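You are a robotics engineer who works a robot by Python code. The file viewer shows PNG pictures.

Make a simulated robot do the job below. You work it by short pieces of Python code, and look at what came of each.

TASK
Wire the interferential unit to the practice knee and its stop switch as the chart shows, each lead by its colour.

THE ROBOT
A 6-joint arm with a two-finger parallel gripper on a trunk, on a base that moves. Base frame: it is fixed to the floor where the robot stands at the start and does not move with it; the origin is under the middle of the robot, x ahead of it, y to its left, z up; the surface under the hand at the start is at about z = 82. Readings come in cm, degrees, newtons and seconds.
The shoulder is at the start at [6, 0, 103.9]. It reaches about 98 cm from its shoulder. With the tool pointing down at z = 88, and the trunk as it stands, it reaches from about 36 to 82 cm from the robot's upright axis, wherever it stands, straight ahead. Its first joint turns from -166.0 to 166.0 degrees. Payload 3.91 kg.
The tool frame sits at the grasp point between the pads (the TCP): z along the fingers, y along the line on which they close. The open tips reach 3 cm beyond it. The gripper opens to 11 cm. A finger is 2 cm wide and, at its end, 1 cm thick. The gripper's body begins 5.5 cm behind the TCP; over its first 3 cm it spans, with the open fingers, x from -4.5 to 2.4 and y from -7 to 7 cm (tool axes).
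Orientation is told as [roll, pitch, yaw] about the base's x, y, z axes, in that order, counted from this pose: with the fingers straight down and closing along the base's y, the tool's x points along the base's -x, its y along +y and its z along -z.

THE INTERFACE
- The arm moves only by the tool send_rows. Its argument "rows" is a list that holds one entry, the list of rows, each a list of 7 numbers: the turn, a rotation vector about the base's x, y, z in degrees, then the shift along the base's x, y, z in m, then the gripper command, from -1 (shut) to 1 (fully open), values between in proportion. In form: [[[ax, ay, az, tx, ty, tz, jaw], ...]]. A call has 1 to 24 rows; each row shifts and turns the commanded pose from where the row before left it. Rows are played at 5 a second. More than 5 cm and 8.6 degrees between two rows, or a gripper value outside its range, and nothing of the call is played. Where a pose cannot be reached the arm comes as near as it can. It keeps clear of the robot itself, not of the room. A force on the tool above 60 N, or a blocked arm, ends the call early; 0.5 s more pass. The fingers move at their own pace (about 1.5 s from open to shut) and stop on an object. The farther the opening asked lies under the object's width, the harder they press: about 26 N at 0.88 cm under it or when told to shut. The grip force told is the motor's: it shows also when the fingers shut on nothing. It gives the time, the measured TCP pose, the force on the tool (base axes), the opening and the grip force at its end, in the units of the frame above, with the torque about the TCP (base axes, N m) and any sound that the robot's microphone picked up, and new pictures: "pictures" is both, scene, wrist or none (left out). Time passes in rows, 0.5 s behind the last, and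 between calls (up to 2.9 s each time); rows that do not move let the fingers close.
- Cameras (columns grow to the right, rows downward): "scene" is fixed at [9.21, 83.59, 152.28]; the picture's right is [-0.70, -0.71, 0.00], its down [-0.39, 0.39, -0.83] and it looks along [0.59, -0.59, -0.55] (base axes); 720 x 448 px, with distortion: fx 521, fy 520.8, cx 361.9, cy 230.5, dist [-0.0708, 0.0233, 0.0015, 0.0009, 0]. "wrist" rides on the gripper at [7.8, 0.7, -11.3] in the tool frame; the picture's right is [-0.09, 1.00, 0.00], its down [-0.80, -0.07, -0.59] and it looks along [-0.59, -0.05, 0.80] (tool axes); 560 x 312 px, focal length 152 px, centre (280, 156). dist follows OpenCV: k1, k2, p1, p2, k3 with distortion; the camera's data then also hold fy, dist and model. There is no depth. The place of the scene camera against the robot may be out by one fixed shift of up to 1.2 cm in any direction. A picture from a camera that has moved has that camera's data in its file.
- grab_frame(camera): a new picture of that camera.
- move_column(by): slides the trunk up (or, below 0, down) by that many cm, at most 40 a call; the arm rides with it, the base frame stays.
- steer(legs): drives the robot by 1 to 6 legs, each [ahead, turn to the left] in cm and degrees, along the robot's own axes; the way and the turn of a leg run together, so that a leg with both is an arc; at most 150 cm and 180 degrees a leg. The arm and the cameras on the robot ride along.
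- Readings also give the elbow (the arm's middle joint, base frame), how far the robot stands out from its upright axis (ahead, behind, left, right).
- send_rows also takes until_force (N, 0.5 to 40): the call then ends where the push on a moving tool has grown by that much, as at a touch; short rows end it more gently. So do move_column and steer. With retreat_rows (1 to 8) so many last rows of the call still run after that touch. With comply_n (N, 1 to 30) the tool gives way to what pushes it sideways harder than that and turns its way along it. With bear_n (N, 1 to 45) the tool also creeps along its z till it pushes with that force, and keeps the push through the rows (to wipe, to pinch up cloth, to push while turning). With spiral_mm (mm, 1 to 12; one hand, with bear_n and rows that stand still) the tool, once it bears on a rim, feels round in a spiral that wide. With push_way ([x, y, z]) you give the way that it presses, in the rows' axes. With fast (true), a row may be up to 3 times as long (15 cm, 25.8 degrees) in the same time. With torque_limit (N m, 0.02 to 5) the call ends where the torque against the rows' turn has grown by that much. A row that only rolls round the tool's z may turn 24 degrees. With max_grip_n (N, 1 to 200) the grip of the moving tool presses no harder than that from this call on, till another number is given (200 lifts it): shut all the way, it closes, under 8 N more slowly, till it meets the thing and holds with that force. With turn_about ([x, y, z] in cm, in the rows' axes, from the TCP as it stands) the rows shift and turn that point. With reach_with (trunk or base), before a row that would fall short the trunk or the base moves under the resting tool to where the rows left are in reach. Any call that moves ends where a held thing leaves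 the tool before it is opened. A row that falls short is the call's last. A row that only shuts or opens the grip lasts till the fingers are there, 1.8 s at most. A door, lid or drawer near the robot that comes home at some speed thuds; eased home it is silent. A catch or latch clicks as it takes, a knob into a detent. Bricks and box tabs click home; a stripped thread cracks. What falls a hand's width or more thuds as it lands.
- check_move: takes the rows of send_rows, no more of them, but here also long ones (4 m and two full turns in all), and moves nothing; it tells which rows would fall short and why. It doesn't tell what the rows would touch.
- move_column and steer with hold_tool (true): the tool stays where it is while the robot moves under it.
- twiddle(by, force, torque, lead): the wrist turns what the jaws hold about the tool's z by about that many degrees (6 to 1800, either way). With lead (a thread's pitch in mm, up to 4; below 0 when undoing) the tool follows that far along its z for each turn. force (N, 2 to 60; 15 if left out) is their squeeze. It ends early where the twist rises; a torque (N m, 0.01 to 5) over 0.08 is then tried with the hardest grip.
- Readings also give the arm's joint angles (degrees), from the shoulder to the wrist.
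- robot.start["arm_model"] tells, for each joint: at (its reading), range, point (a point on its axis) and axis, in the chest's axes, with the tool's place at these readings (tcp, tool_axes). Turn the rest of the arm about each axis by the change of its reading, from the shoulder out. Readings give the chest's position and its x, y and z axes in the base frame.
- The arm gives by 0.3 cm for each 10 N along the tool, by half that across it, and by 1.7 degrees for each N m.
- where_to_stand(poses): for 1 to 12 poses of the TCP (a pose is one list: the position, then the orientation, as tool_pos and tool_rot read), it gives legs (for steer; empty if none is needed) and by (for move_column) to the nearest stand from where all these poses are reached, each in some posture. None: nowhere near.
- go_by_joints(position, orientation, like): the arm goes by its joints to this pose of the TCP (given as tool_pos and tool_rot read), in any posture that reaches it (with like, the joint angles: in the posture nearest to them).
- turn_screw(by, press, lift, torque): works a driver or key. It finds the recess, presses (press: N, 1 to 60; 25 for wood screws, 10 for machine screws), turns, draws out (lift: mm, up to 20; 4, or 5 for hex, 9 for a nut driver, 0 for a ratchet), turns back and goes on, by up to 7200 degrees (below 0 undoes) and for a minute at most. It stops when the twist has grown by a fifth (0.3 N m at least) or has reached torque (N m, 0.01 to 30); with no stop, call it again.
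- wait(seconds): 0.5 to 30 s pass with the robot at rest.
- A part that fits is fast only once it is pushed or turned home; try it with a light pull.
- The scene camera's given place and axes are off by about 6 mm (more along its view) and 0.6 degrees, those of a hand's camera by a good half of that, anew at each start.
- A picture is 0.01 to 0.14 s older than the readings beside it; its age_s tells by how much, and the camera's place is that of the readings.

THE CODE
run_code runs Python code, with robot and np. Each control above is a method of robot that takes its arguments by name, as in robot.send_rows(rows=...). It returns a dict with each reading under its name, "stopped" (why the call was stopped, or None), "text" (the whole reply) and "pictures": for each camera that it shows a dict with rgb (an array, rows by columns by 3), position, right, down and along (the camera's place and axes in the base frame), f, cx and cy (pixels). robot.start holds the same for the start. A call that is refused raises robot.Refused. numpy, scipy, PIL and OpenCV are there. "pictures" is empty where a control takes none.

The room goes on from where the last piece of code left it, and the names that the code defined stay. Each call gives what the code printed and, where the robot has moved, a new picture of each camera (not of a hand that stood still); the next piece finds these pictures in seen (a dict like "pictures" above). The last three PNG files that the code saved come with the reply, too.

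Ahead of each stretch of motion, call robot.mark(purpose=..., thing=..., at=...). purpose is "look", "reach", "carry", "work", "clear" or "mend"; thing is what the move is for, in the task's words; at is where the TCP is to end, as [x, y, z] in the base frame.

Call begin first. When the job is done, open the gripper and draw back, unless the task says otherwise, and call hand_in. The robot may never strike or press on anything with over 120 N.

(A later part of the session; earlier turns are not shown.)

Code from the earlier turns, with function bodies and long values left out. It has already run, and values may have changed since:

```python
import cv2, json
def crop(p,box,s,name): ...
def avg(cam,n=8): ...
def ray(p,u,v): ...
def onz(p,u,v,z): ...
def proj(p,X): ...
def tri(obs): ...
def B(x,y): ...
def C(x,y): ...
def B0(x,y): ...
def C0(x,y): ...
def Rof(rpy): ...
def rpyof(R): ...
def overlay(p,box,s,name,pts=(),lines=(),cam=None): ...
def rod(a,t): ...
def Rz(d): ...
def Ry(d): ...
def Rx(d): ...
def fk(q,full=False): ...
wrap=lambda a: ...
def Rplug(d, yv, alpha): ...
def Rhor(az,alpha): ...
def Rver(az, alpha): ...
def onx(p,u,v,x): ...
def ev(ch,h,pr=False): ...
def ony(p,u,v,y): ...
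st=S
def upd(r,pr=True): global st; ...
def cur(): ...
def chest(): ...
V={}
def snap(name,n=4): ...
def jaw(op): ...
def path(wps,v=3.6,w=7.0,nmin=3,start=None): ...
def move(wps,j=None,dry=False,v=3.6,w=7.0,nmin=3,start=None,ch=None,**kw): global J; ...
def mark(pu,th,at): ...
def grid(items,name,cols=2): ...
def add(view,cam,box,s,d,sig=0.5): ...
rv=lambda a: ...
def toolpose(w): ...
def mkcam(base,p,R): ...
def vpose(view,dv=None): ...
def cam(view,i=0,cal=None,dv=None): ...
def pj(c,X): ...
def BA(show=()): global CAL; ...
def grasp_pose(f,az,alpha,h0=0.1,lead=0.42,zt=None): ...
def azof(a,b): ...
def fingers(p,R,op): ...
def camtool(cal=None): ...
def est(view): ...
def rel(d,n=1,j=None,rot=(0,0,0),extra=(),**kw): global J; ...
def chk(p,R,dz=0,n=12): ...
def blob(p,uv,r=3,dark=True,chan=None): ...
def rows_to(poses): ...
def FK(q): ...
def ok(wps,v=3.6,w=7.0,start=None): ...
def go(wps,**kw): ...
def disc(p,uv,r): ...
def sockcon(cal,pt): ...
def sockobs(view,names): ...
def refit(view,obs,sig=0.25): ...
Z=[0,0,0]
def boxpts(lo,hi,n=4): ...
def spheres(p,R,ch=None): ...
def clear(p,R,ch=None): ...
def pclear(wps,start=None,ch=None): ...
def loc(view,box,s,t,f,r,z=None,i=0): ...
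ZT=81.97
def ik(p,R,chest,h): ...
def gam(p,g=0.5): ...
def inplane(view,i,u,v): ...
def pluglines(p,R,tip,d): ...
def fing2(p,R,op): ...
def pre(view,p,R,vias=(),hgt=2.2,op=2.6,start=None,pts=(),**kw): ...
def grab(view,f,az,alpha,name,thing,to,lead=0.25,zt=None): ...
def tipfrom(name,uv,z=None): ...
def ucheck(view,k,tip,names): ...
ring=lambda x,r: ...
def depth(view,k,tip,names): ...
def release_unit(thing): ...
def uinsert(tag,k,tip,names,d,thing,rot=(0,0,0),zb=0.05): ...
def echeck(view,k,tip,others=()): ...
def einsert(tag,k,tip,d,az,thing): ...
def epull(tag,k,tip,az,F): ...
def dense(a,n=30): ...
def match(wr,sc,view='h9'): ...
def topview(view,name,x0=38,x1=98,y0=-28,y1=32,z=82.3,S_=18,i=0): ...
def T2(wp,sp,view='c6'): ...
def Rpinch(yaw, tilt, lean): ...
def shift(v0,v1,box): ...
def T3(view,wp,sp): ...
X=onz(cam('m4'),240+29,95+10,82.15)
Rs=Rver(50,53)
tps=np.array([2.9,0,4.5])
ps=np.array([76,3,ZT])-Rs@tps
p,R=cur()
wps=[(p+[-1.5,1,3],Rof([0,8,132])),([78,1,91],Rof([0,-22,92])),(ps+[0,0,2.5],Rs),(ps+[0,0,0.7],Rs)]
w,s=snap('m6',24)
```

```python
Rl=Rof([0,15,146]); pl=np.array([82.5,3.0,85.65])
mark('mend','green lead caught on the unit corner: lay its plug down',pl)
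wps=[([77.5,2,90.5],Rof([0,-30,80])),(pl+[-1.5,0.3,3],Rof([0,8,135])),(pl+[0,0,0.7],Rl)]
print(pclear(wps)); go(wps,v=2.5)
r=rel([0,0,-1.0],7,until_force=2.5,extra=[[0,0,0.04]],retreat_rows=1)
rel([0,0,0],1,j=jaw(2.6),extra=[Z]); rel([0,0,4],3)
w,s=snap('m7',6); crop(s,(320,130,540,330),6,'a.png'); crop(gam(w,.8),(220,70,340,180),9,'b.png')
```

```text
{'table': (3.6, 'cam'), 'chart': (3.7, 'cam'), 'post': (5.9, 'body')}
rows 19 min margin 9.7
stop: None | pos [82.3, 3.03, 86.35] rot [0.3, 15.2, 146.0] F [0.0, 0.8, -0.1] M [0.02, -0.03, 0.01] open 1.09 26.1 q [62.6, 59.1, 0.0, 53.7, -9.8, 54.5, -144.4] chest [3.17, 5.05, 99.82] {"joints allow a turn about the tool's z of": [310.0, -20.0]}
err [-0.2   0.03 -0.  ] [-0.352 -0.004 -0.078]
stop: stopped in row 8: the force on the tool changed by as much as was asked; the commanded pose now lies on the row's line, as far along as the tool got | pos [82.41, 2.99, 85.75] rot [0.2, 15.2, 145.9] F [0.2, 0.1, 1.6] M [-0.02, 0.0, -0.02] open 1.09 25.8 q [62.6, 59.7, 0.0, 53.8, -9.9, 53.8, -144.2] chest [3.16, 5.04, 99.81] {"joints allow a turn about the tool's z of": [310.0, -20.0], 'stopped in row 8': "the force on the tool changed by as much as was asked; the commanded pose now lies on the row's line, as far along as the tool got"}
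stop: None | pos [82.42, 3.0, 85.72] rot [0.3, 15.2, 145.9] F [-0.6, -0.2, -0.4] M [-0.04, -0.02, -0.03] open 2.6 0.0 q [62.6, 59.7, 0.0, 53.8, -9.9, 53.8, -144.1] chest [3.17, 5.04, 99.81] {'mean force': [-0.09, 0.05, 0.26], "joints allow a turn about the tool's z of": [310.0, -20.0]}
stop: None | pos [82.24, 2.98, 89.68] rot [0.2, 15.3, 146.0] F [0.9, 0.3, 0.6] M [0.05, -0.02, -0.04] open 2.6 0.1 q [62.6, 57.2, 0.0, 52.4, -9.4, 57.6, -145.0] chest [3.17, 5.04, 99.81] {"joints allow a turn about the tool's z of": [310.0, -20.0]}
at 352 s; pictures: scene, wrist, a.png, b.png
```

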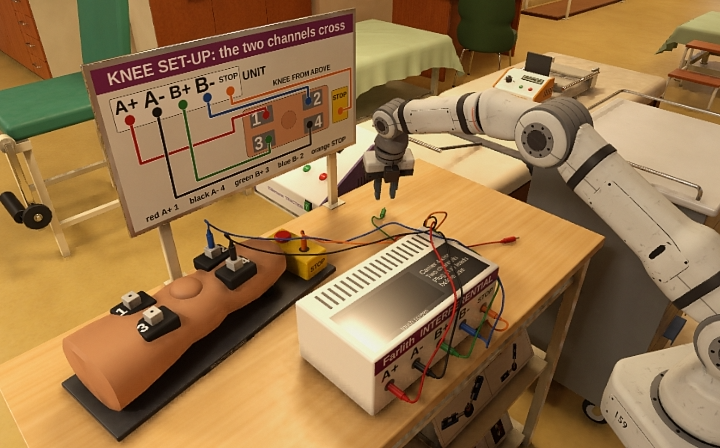

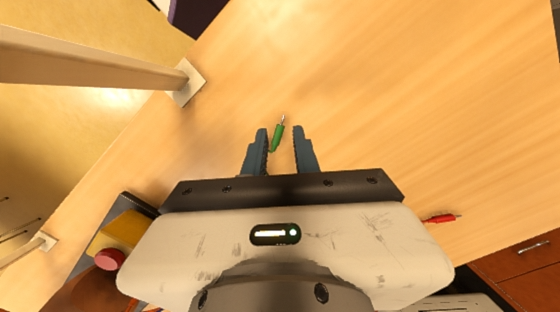

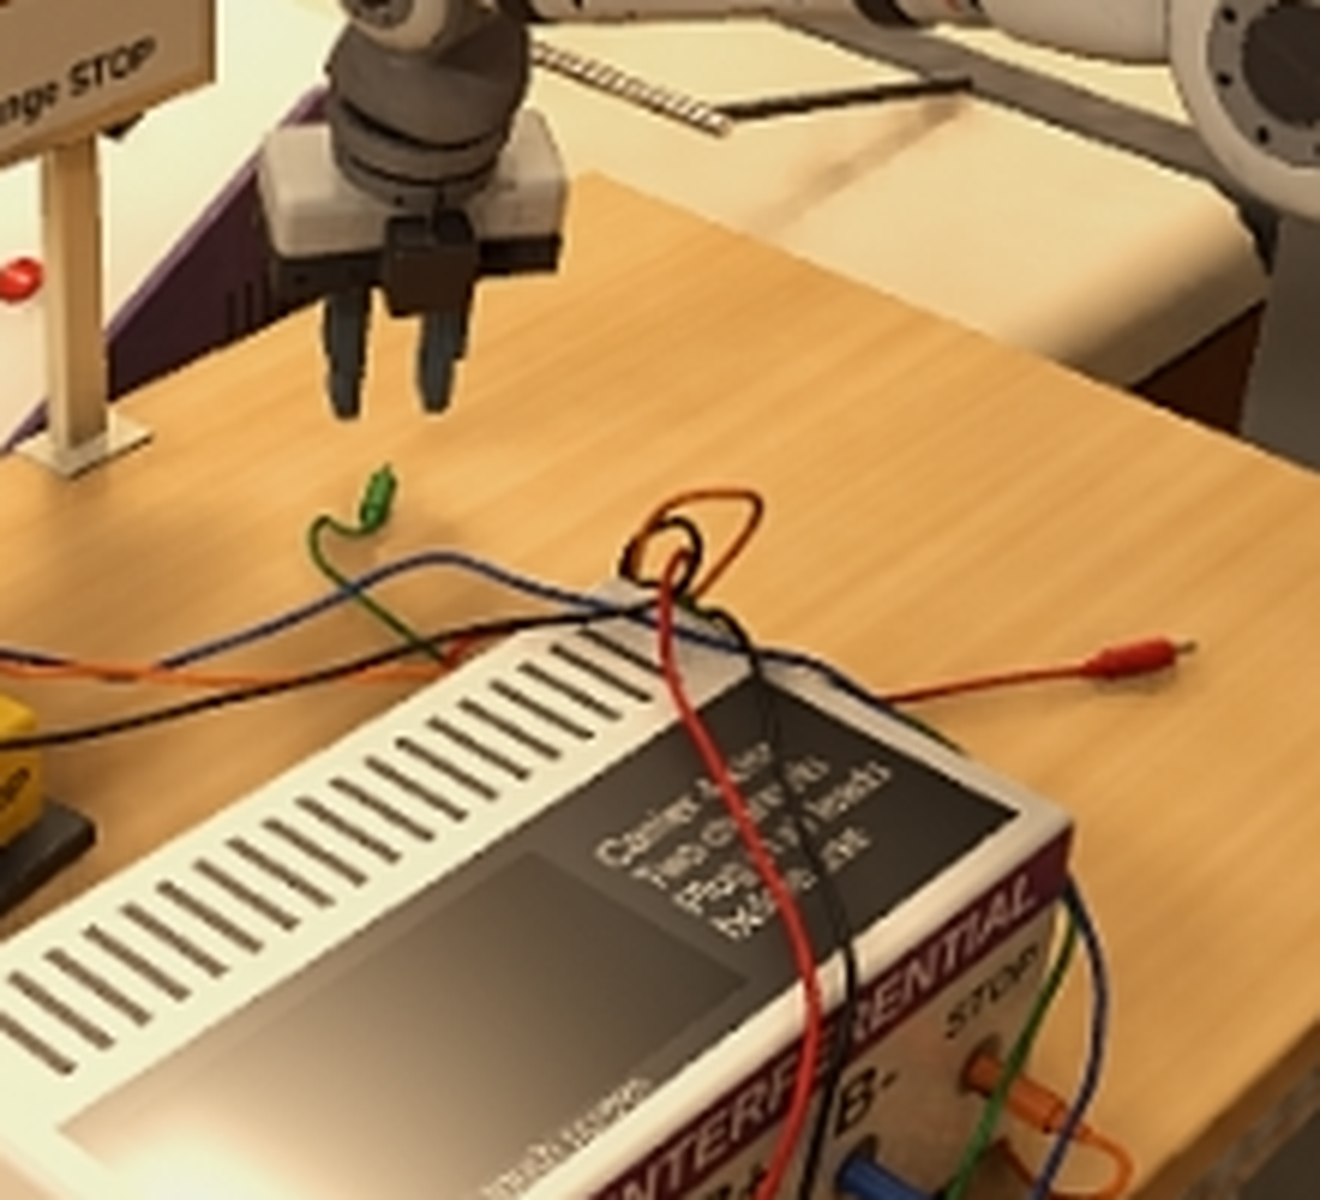

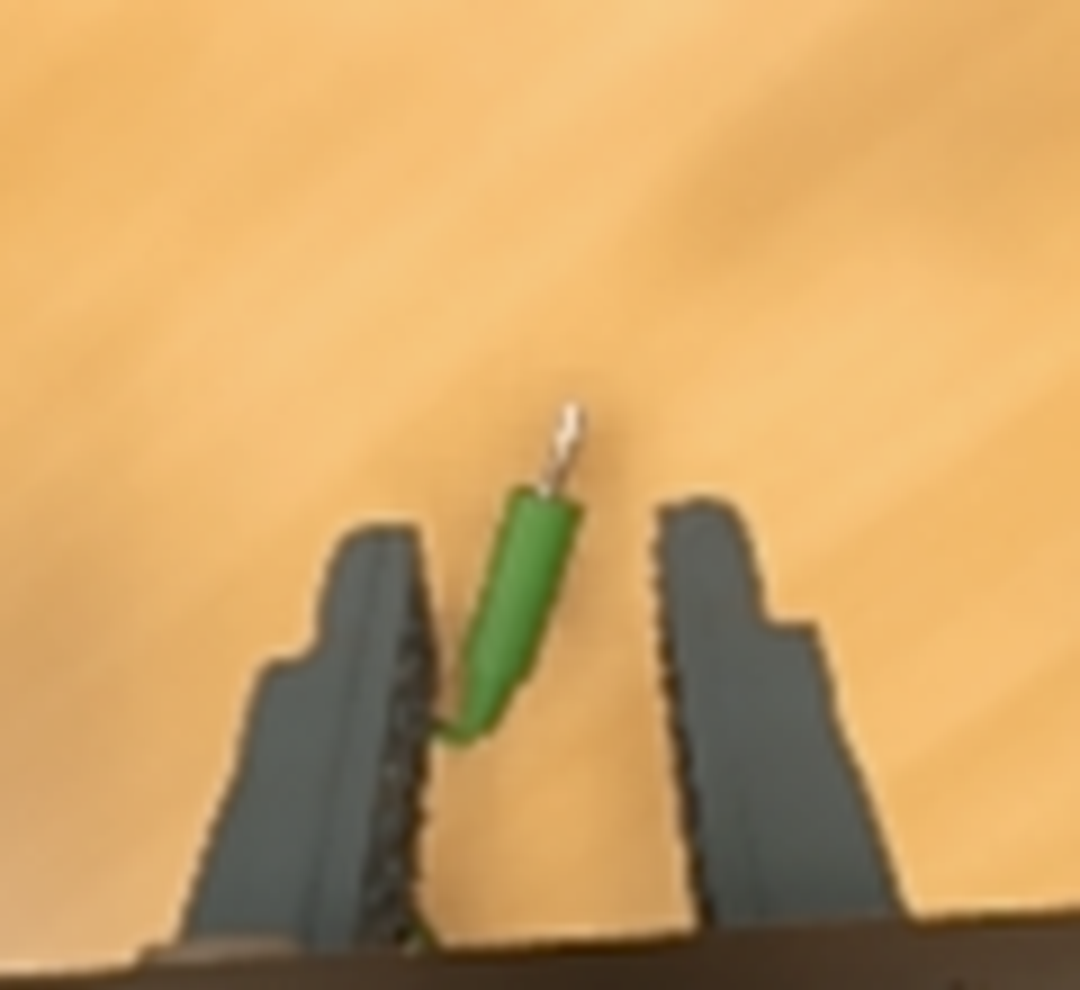

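```python
mark('mend','green lead caught on the unit corner',[40.2,21.7,92])
R1=Rpinch(105,12,5)
wps=[([74,1,97],Rof([0,12,138])),([56,3,104],Rof([0,3,120])),([39.3,20.5,98.5],R1)]
print(pclear(wps)); go(wps,j=jaw(1.5))
w,s=snap('m8',12); crop(gam(s,.8),(400,200,540,390),7,'a.png'); crop(gam(w,.7),(200,30,360,180),8,'b.png'); crop(gam(w,.8),(0,0,300,200),4,'c.png')
```

```text
{'chart': (4.0, 'cam')}
rows 18 min margin 10.0
stop: None | pos [39.45, 20.61, 98.39] rot [-13.1, -1.9, 104.8] F [-0.4, 0.2, -0.2] M [-0.06, -0.01, -0.01] open 1.67 0.0 q [42.7, -5.6, 0.0, 137.0, 2.4, 35.5, -89.7] chest [3.16, 5.04, 99.82] {"joints allow a turn about the tool's z of": [260.0, -80.0]}
err [ 0.15  0.11 -0.11] [ 0.202 -0.186  0.121]
at 356 s; pictures: scene, wrist, a.png, b.png, c.png
```

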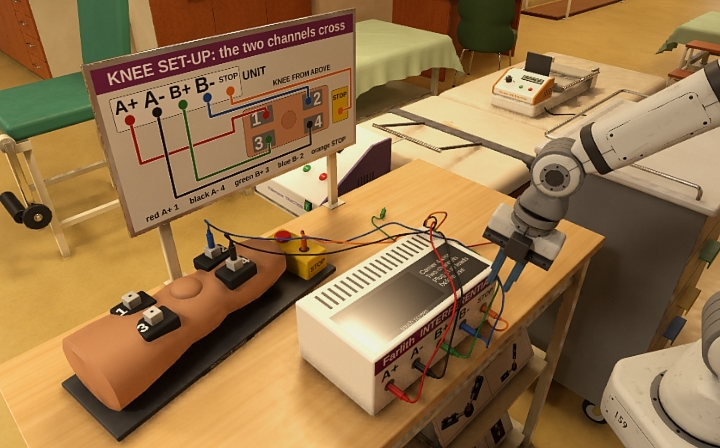

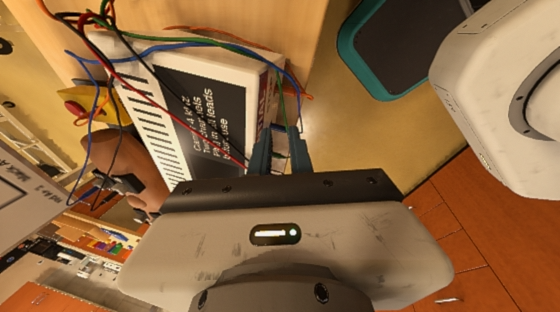

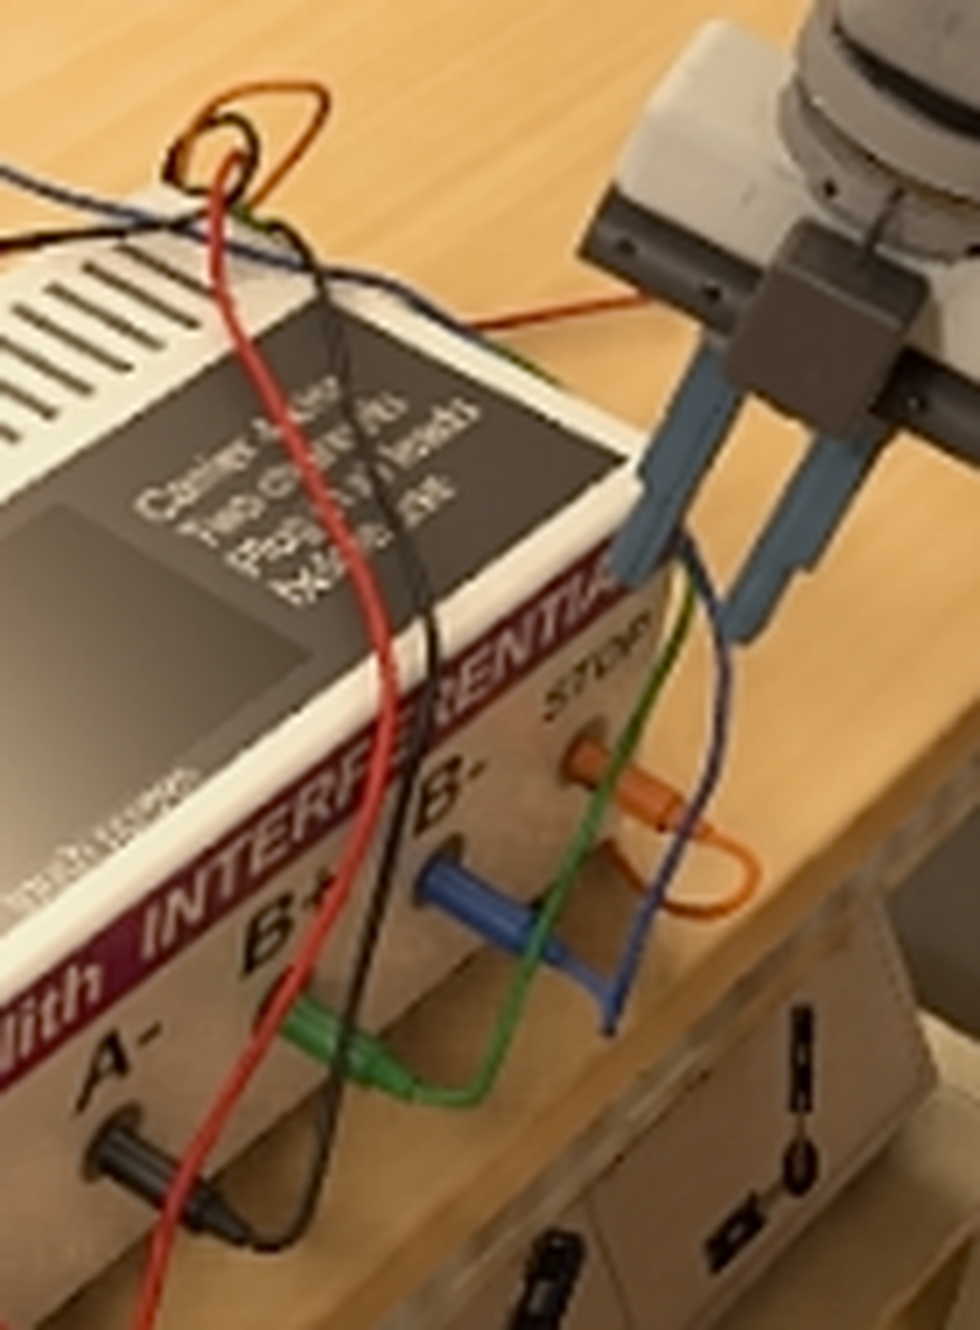

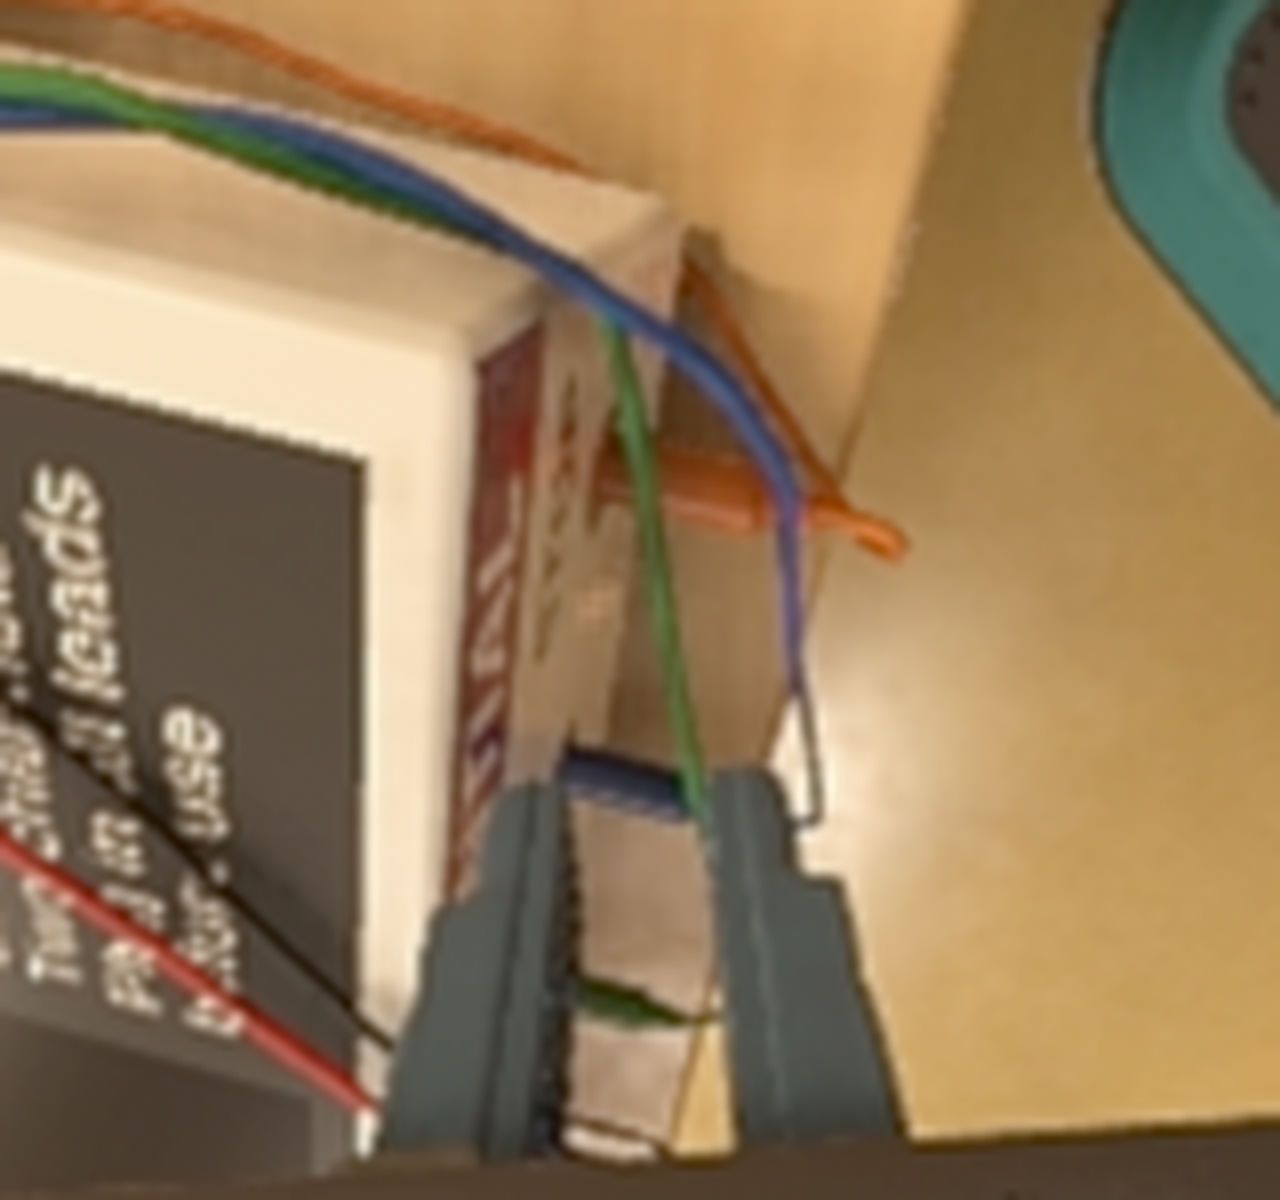

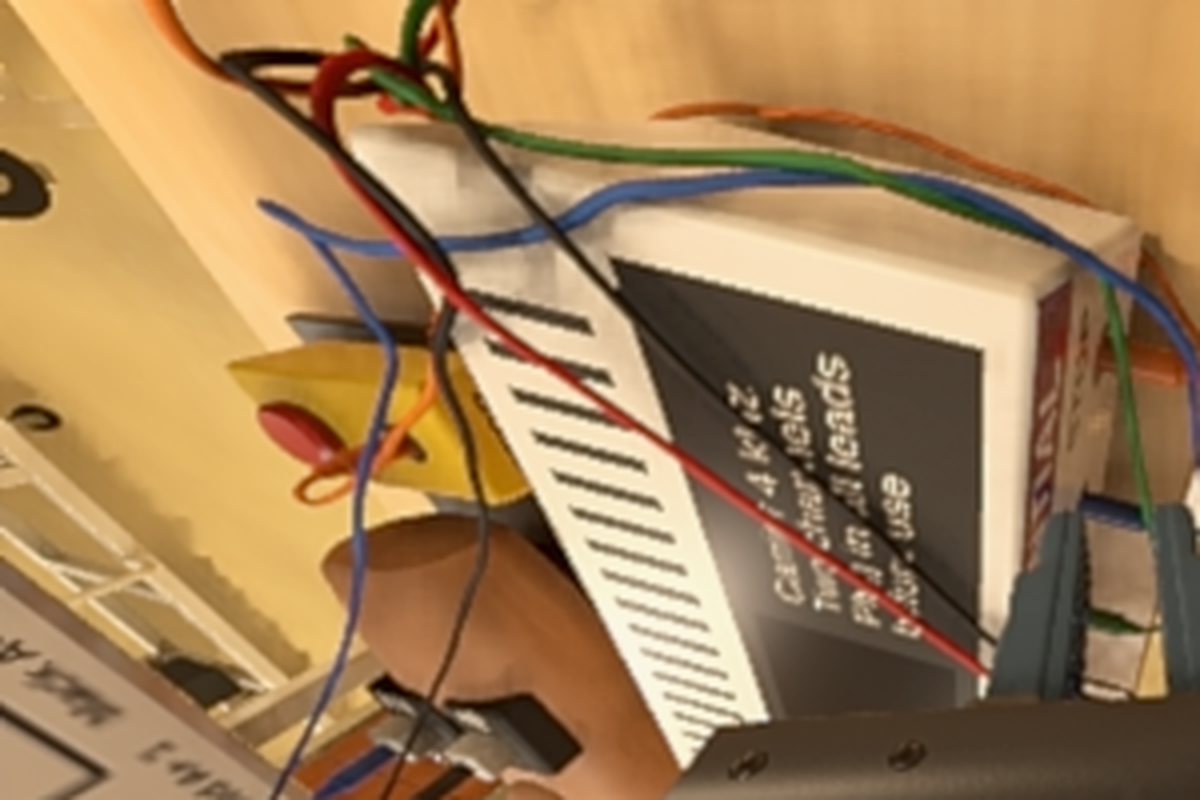

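```python
def match(wr,sc,view):
    out=[]
    for q in wr:
        b=min((T2(q,z_,view) for z_ in dense(sc,40)),key=lambda a:a[1]); out.append(b[0]); print(q,b)
    return np.array(out)
G=match(np.array([(612,325),(630,420),(648,520),(662,610),(678,700),(697,800)])/8+[200,30],np.array([(690,560),(685,610),(655,680),(610,780),(570,870),(535,950),(500,1050),(480,1095)])/7+[400,200],'m8')
B=match(np.array([(600,300),(700,365),(780,460),(792,560),(795,680),(815,800)])/8+[200,30],np.array([(680,530),(705,585),(722,650),(718,750),(690,830),(650,910),(612,1020)])/7+[400,200],'m8')
print(T2((200+462/8,30+345/8),(400+668/7,200+468/7),'m8'), pj(cam('m8'),[42.85,15.6,94.7])*8-np.array([200,30])*8)
```

```text
[276.5    70.625] (array([42.4, 16. , 90.7]), 0.0)
[278.75  82.5 ] (array([41.9, 17.1, 90.9]), 0.0)
[281.  95.] (array([41.4, 18.5, 90.6]), 0.0)
[282.75 106.25] (array([41. , 19.9, 90.5]), 0.0)
[284.75 117.5 ] (array([40.5, 21.6, 90. ]), 0.0)
[287.125 130.   ] (array([39.9, 23.9, 89.2]), 0.0)
[275.   67.5] (array([42.4, 15.5, 91.5]), 0.0)
[287.5    75.625] (array([41.1, 16.3, 90.4]), 0.0)
[297.5  87.5] (array([39.8, 17.8, 88.6]), 0.0)
[299. 100.] (array([39.2, 19.1, 89.1]), 0.0)
[299.375 115.   ] (array([38.6, 20.3, 91. ]), 0.01)
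[301.875 130.   ] (array([37.7, 24.5, 87. ]), 0.0)
(array([43.4, 15.7, 94.2]), 0.31) [490.301 350.819]
at 356 s; pictures: none, as the robot has not moved
```

```python
R1=Rpinch(105,13,8); c1=np.array([40.22,21.7,89.95]); p1=c1-2.3*R1[:,2]; print(p1,ik(p1,R1,*chest()))
go([(p1-2.5*R1[:,2],R1),(p1,R1)],v=1.3,start=est('m8'),until_force=4)
w,s=snap('m9',6)
if not st['stopped']: rel([0,0,0],1,j=jaw(0.12),extra=[Z])
w2,s2=snap('m10',6)
grid([(gam(w,.7),(220,60,330,180),6),(gam(w2,.7),(220,60,330,180),6)],'a.png'); crop(gam(s2,.8),(400,200,540,390),7,'b.png')
```

```text
[39.703 21.388 92.169] (array([ 43.289,   2.161, 141.849,  10.56 ,  21.581, -97.21 ]), np.float64(5.150511751087095))
rows 7 min margin 5.2
stop: None | pos [39.57, 21.12, 92.28] rot [-14.3, -4.3, 104.5] F [0.2, 0.5, 1.0] M [-0.02, 0.02, -0.03] open 1.67 0.0 q [43.5, 2.1, 0.0, 141.7, 10.6, 22.1, -97.4] chest [3.17, 5.04, 99.82] {"joints allow a turn about the tool's z of": [270.0, -70.0]}
err [-0.133 -0.268  0.111] [-0.173  0.256 -0.129]
stop: None | pos [39.57, 21.12, 92.26] rot [-14.3, -4.3, 104.5] F [-0.2, 0.5, 0.1] M [-0.01, 0.01, -0.02] open 0.2 26.4 q [43.5, 2.2, 0.0, 141.7, 10.6, 22.1, -97.4] chest [3.16, 5.04, 99.82] {'mean force': [-0.1, 0.12, 0.3], "joints allow a turn about the tool's z of": [270.0, -70.0]}
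at 360 s; pictures: scene, wrist, a.png, b.png
```

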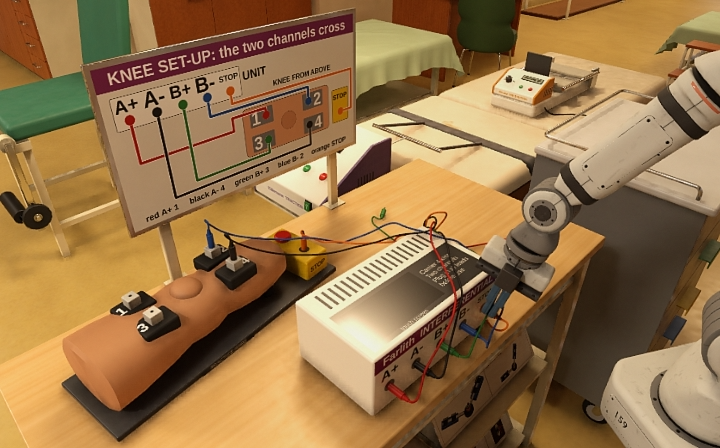

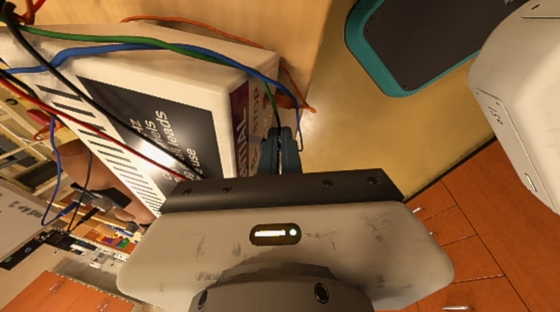

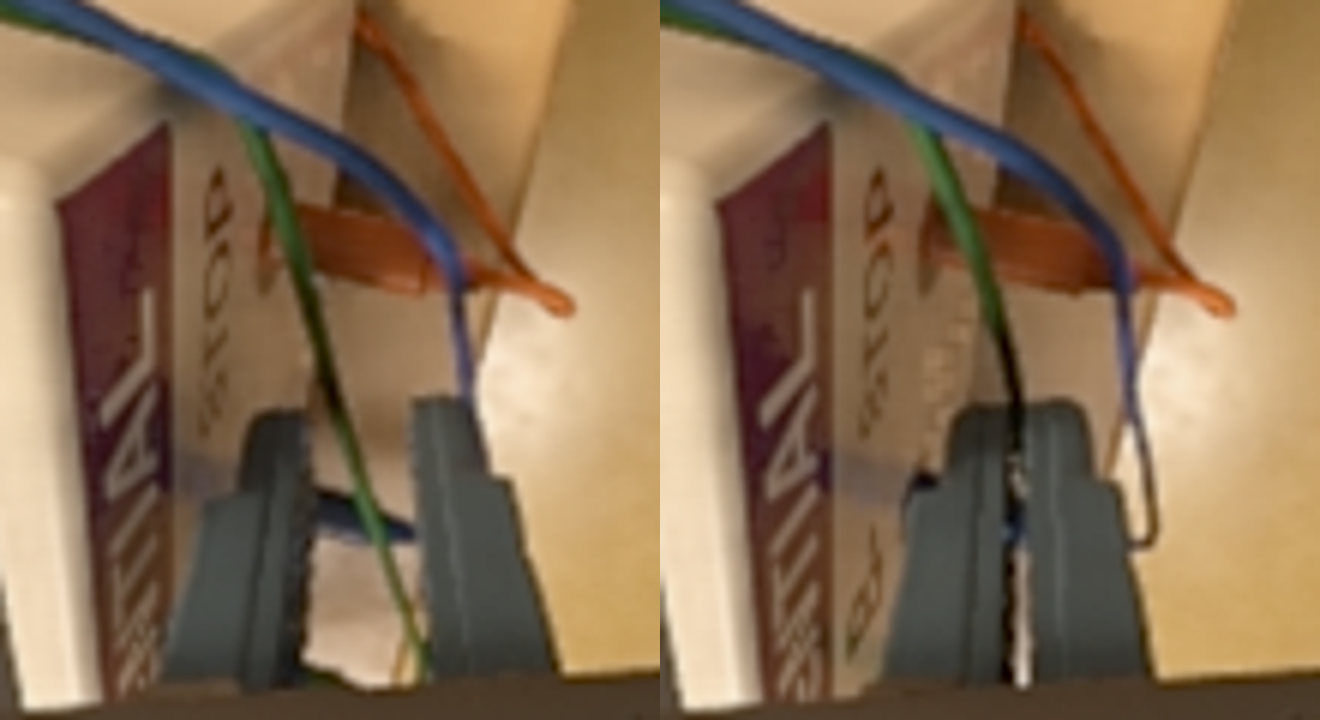

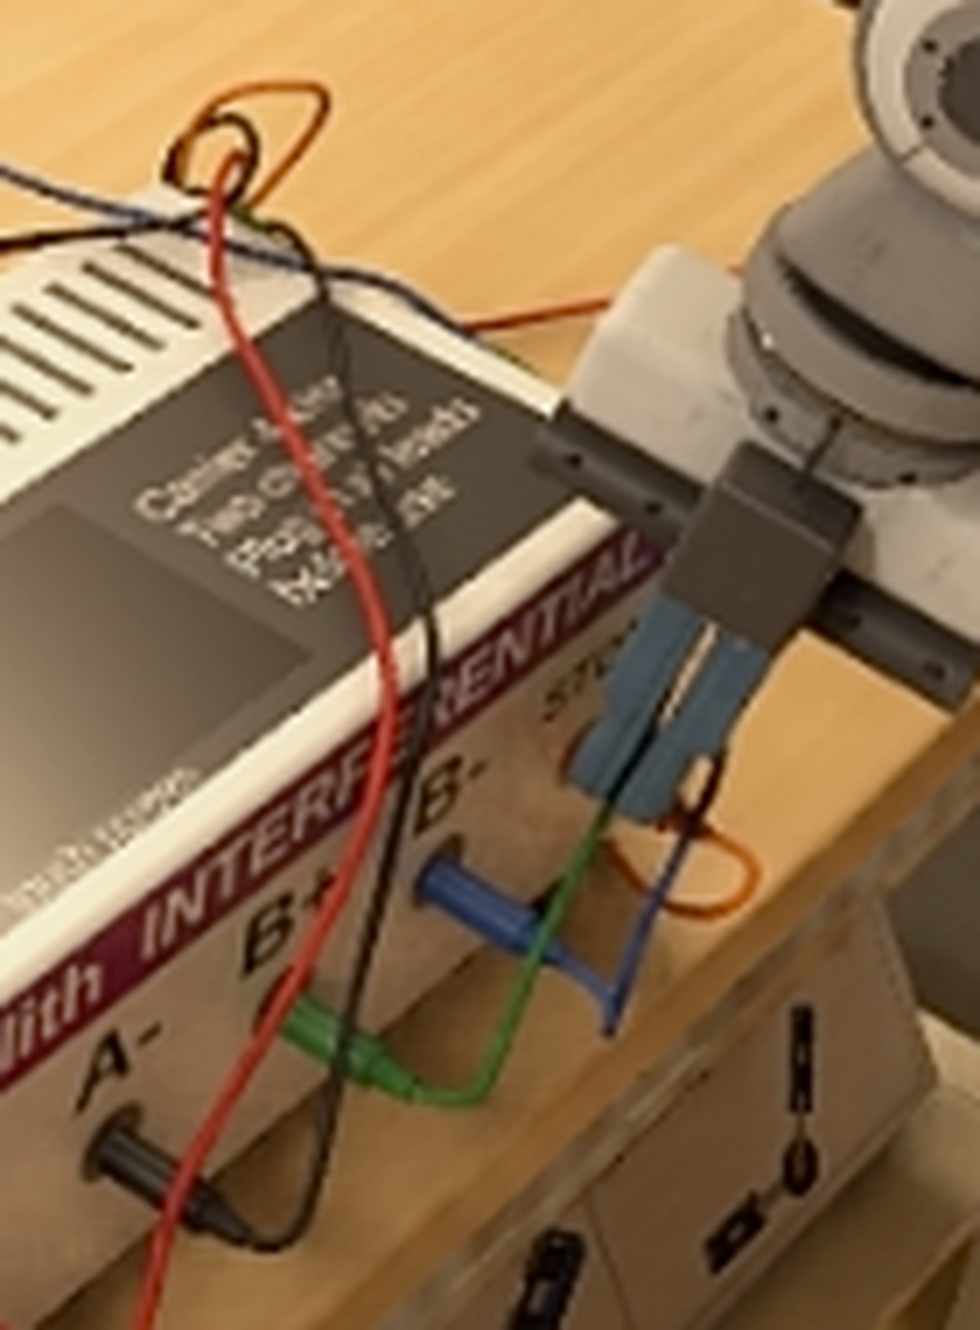

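```python
p,R=vpose('m10'); c0=p+2.3*R[:,2]; o=np.array([c0[0],31.5,86.9]); wps=[]
for a,b in ((11,15),(23,29),(35,40)):
    c=o+rv([-a,0,0])@(c0-o)+[0.3*a/35,0,0]; Rk=rv([-b,0,0])@R; wps.append((c-2.3*Rk[:,2],Rk)); print(c)
mark('mend','green lead: lift it over the unit corner',wps[-1][0]); print(pclear(wps))
go(wps,v=1.0,w=5,start=est('m10'),until_force=4)
w,s=snap('m11',8); crop(gam(s,.8),(400,200,540,390),7,'a.png'); crop(gam(w,.8),(0,0,360,200),4,'b.png')
```

```text
[40.297 22.236 91.887]
[40.4   23.475 93.704]
[40.503 25.065 95.224]
{'unit': (3.5, 'body')}
rows 11 min margin 5.2
stop: None | pos [40.13, 26.34, 97.06] rot [-3.4, 34.0, 107.4] F [-0.2, -1.2, -1.8] M [0.02, 0.01, 0.01] open 0.21 25.7 q [17.1, 11.2, 0.0, 125.4, -37.2, 61.6, -42.7] chest [3.17, 5.05, 99.81] {"joints allow a turn about the tool's z of": [210.0, -130.0]}
err [ 0.135  0.083 -0.064] [ 0.257 -0.205 -0.021]
at 364 s; pictures: scene, wrist, a.png, b.png
```

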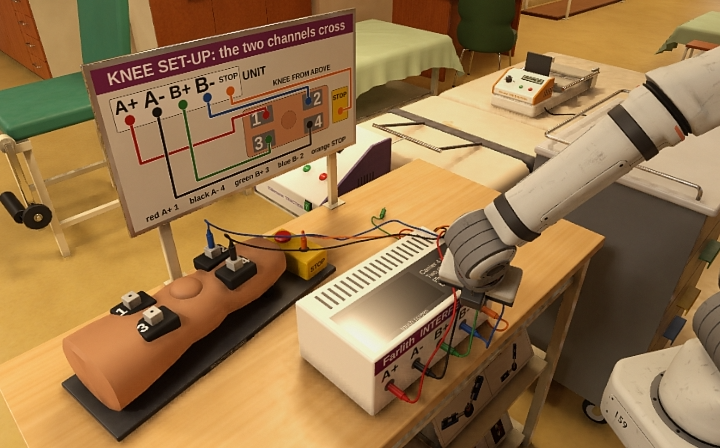

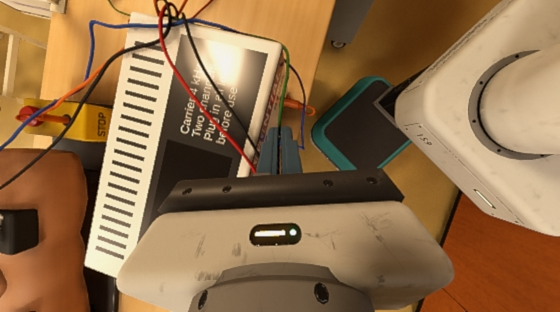

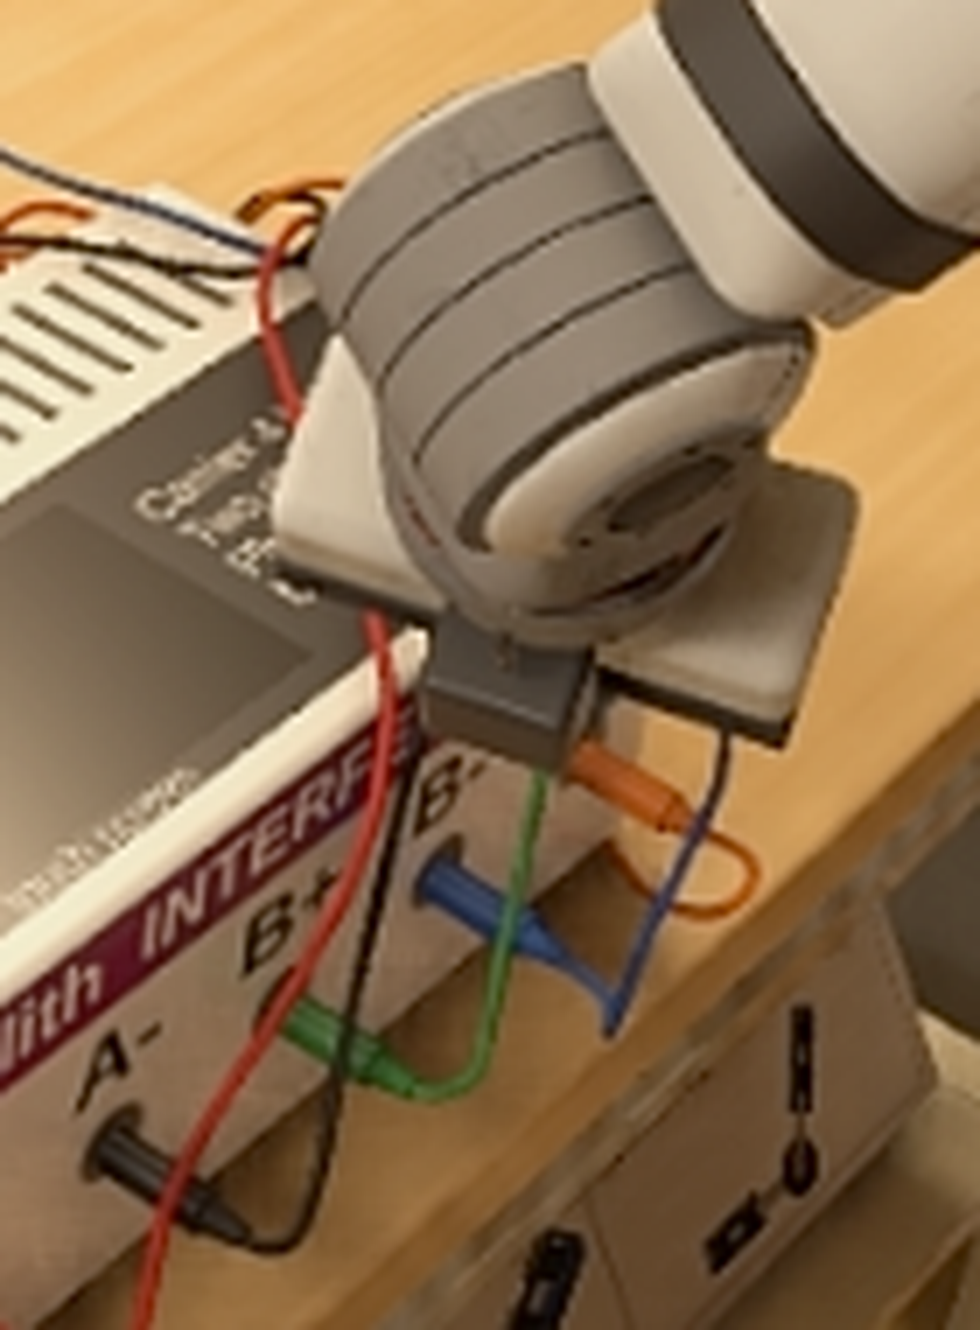

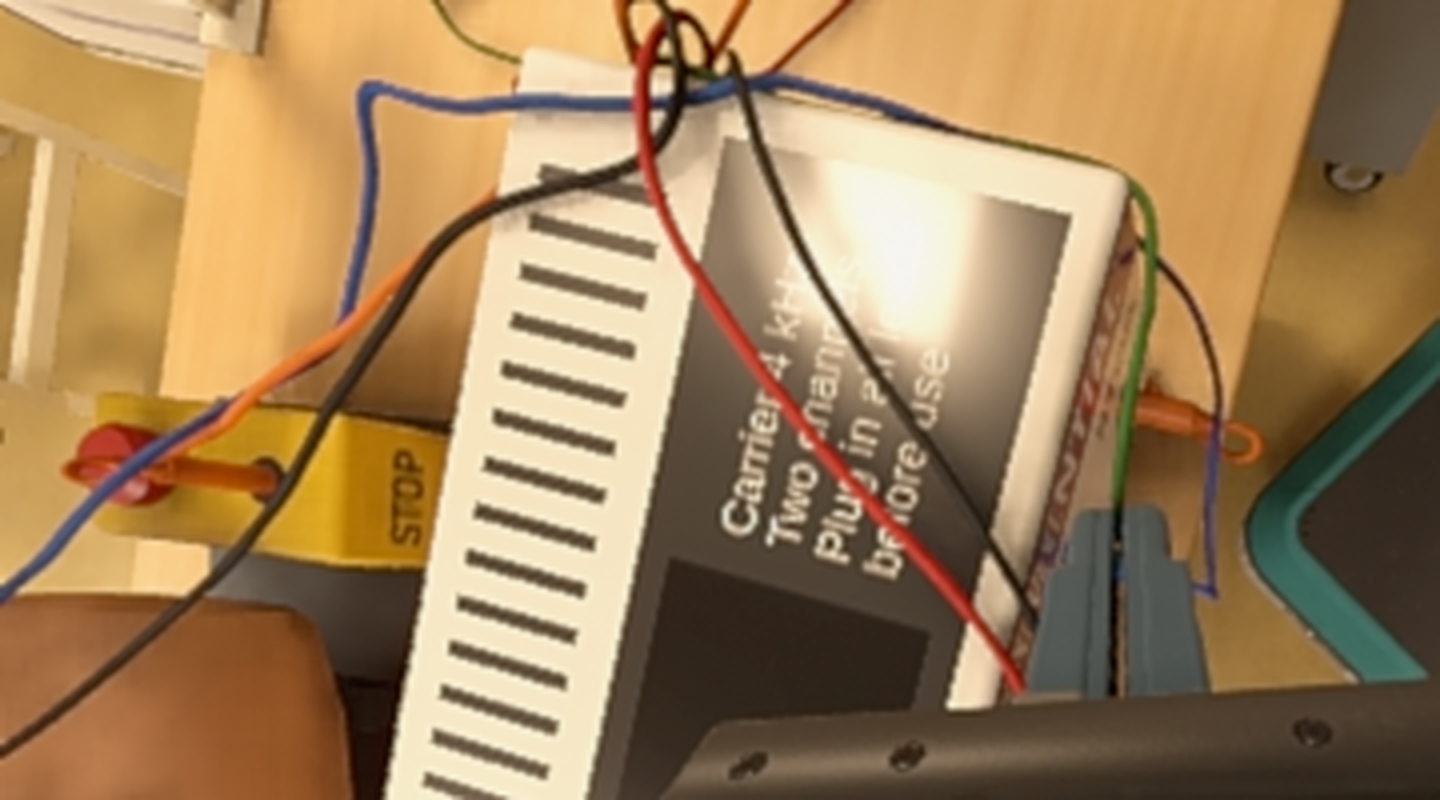

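```python
p,R=vpose('m11'); c=p+2.3*R[:,2]
R2=rv([12,0,0])@R; c2=np.array([40.25,18.2,93.6]); p2=c2-2.3*R2[:,2]; print(c,ik(p2,R2,*chest()),clear(p2,R2))
mark('mend','green lead: grip it nearer the corner',p2)
rel([-0.25,-0.3,-0.6],2,j=jaw(1.3),extra=[Z]); snap('m12',2)
go([(p2,R2)],v=1.2,start=est('m12'),until_force=4)
w,s=snap('m13',8); crop(gam(s,.8),(400,200,540,390),7,'a.png'); crop(gam(w,.7),(180,30,340,180),8,'b.png')
```

```text
[40.628 25.185 95.203] (array([ 31.268,   2.375, 135.981, -34.493,  44.619, -53.29 ]), np.float64(11.018720517934128)) {'unit': (5.4, 'body')}
stop: None | pos [39.76, 26.04, 96.58] rot [-3.3, 33.9, 107.4] F [0.2, 1.3, -0.2] M [-0.02, -0.01, -0.02] open 1.27 0.0 q [17.1, 11.2, 0.0, 126.5, -37.6, 60.6, -42.0] chest [3.16, 5.05, 99.82] {"joints allow a turn about the tool's z of": [210.0, -130.0]}
rows 8 min margin 11.0
stop: None | pos [39.83, 18.86, 95.69] rot [-7.3, 22.5, 105.5] F [-0.7, -0.5, -0.1] M [0.02, -0.01, -0.04] open 1.27 0.0 q [31.2, 2.4, 0.0, 136.2, -34.8, 44.4, -52.9] chest [3.16, 5.03, 99.82] {"joints allow a turn about the tool's z of": [220.0, -120.0]}
err [ 0.095 -0.102 -0.018] [-0.005 -0.045 -0.1  ]
at 368 s; pictures: scene, wrist, a.png, b.png
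```

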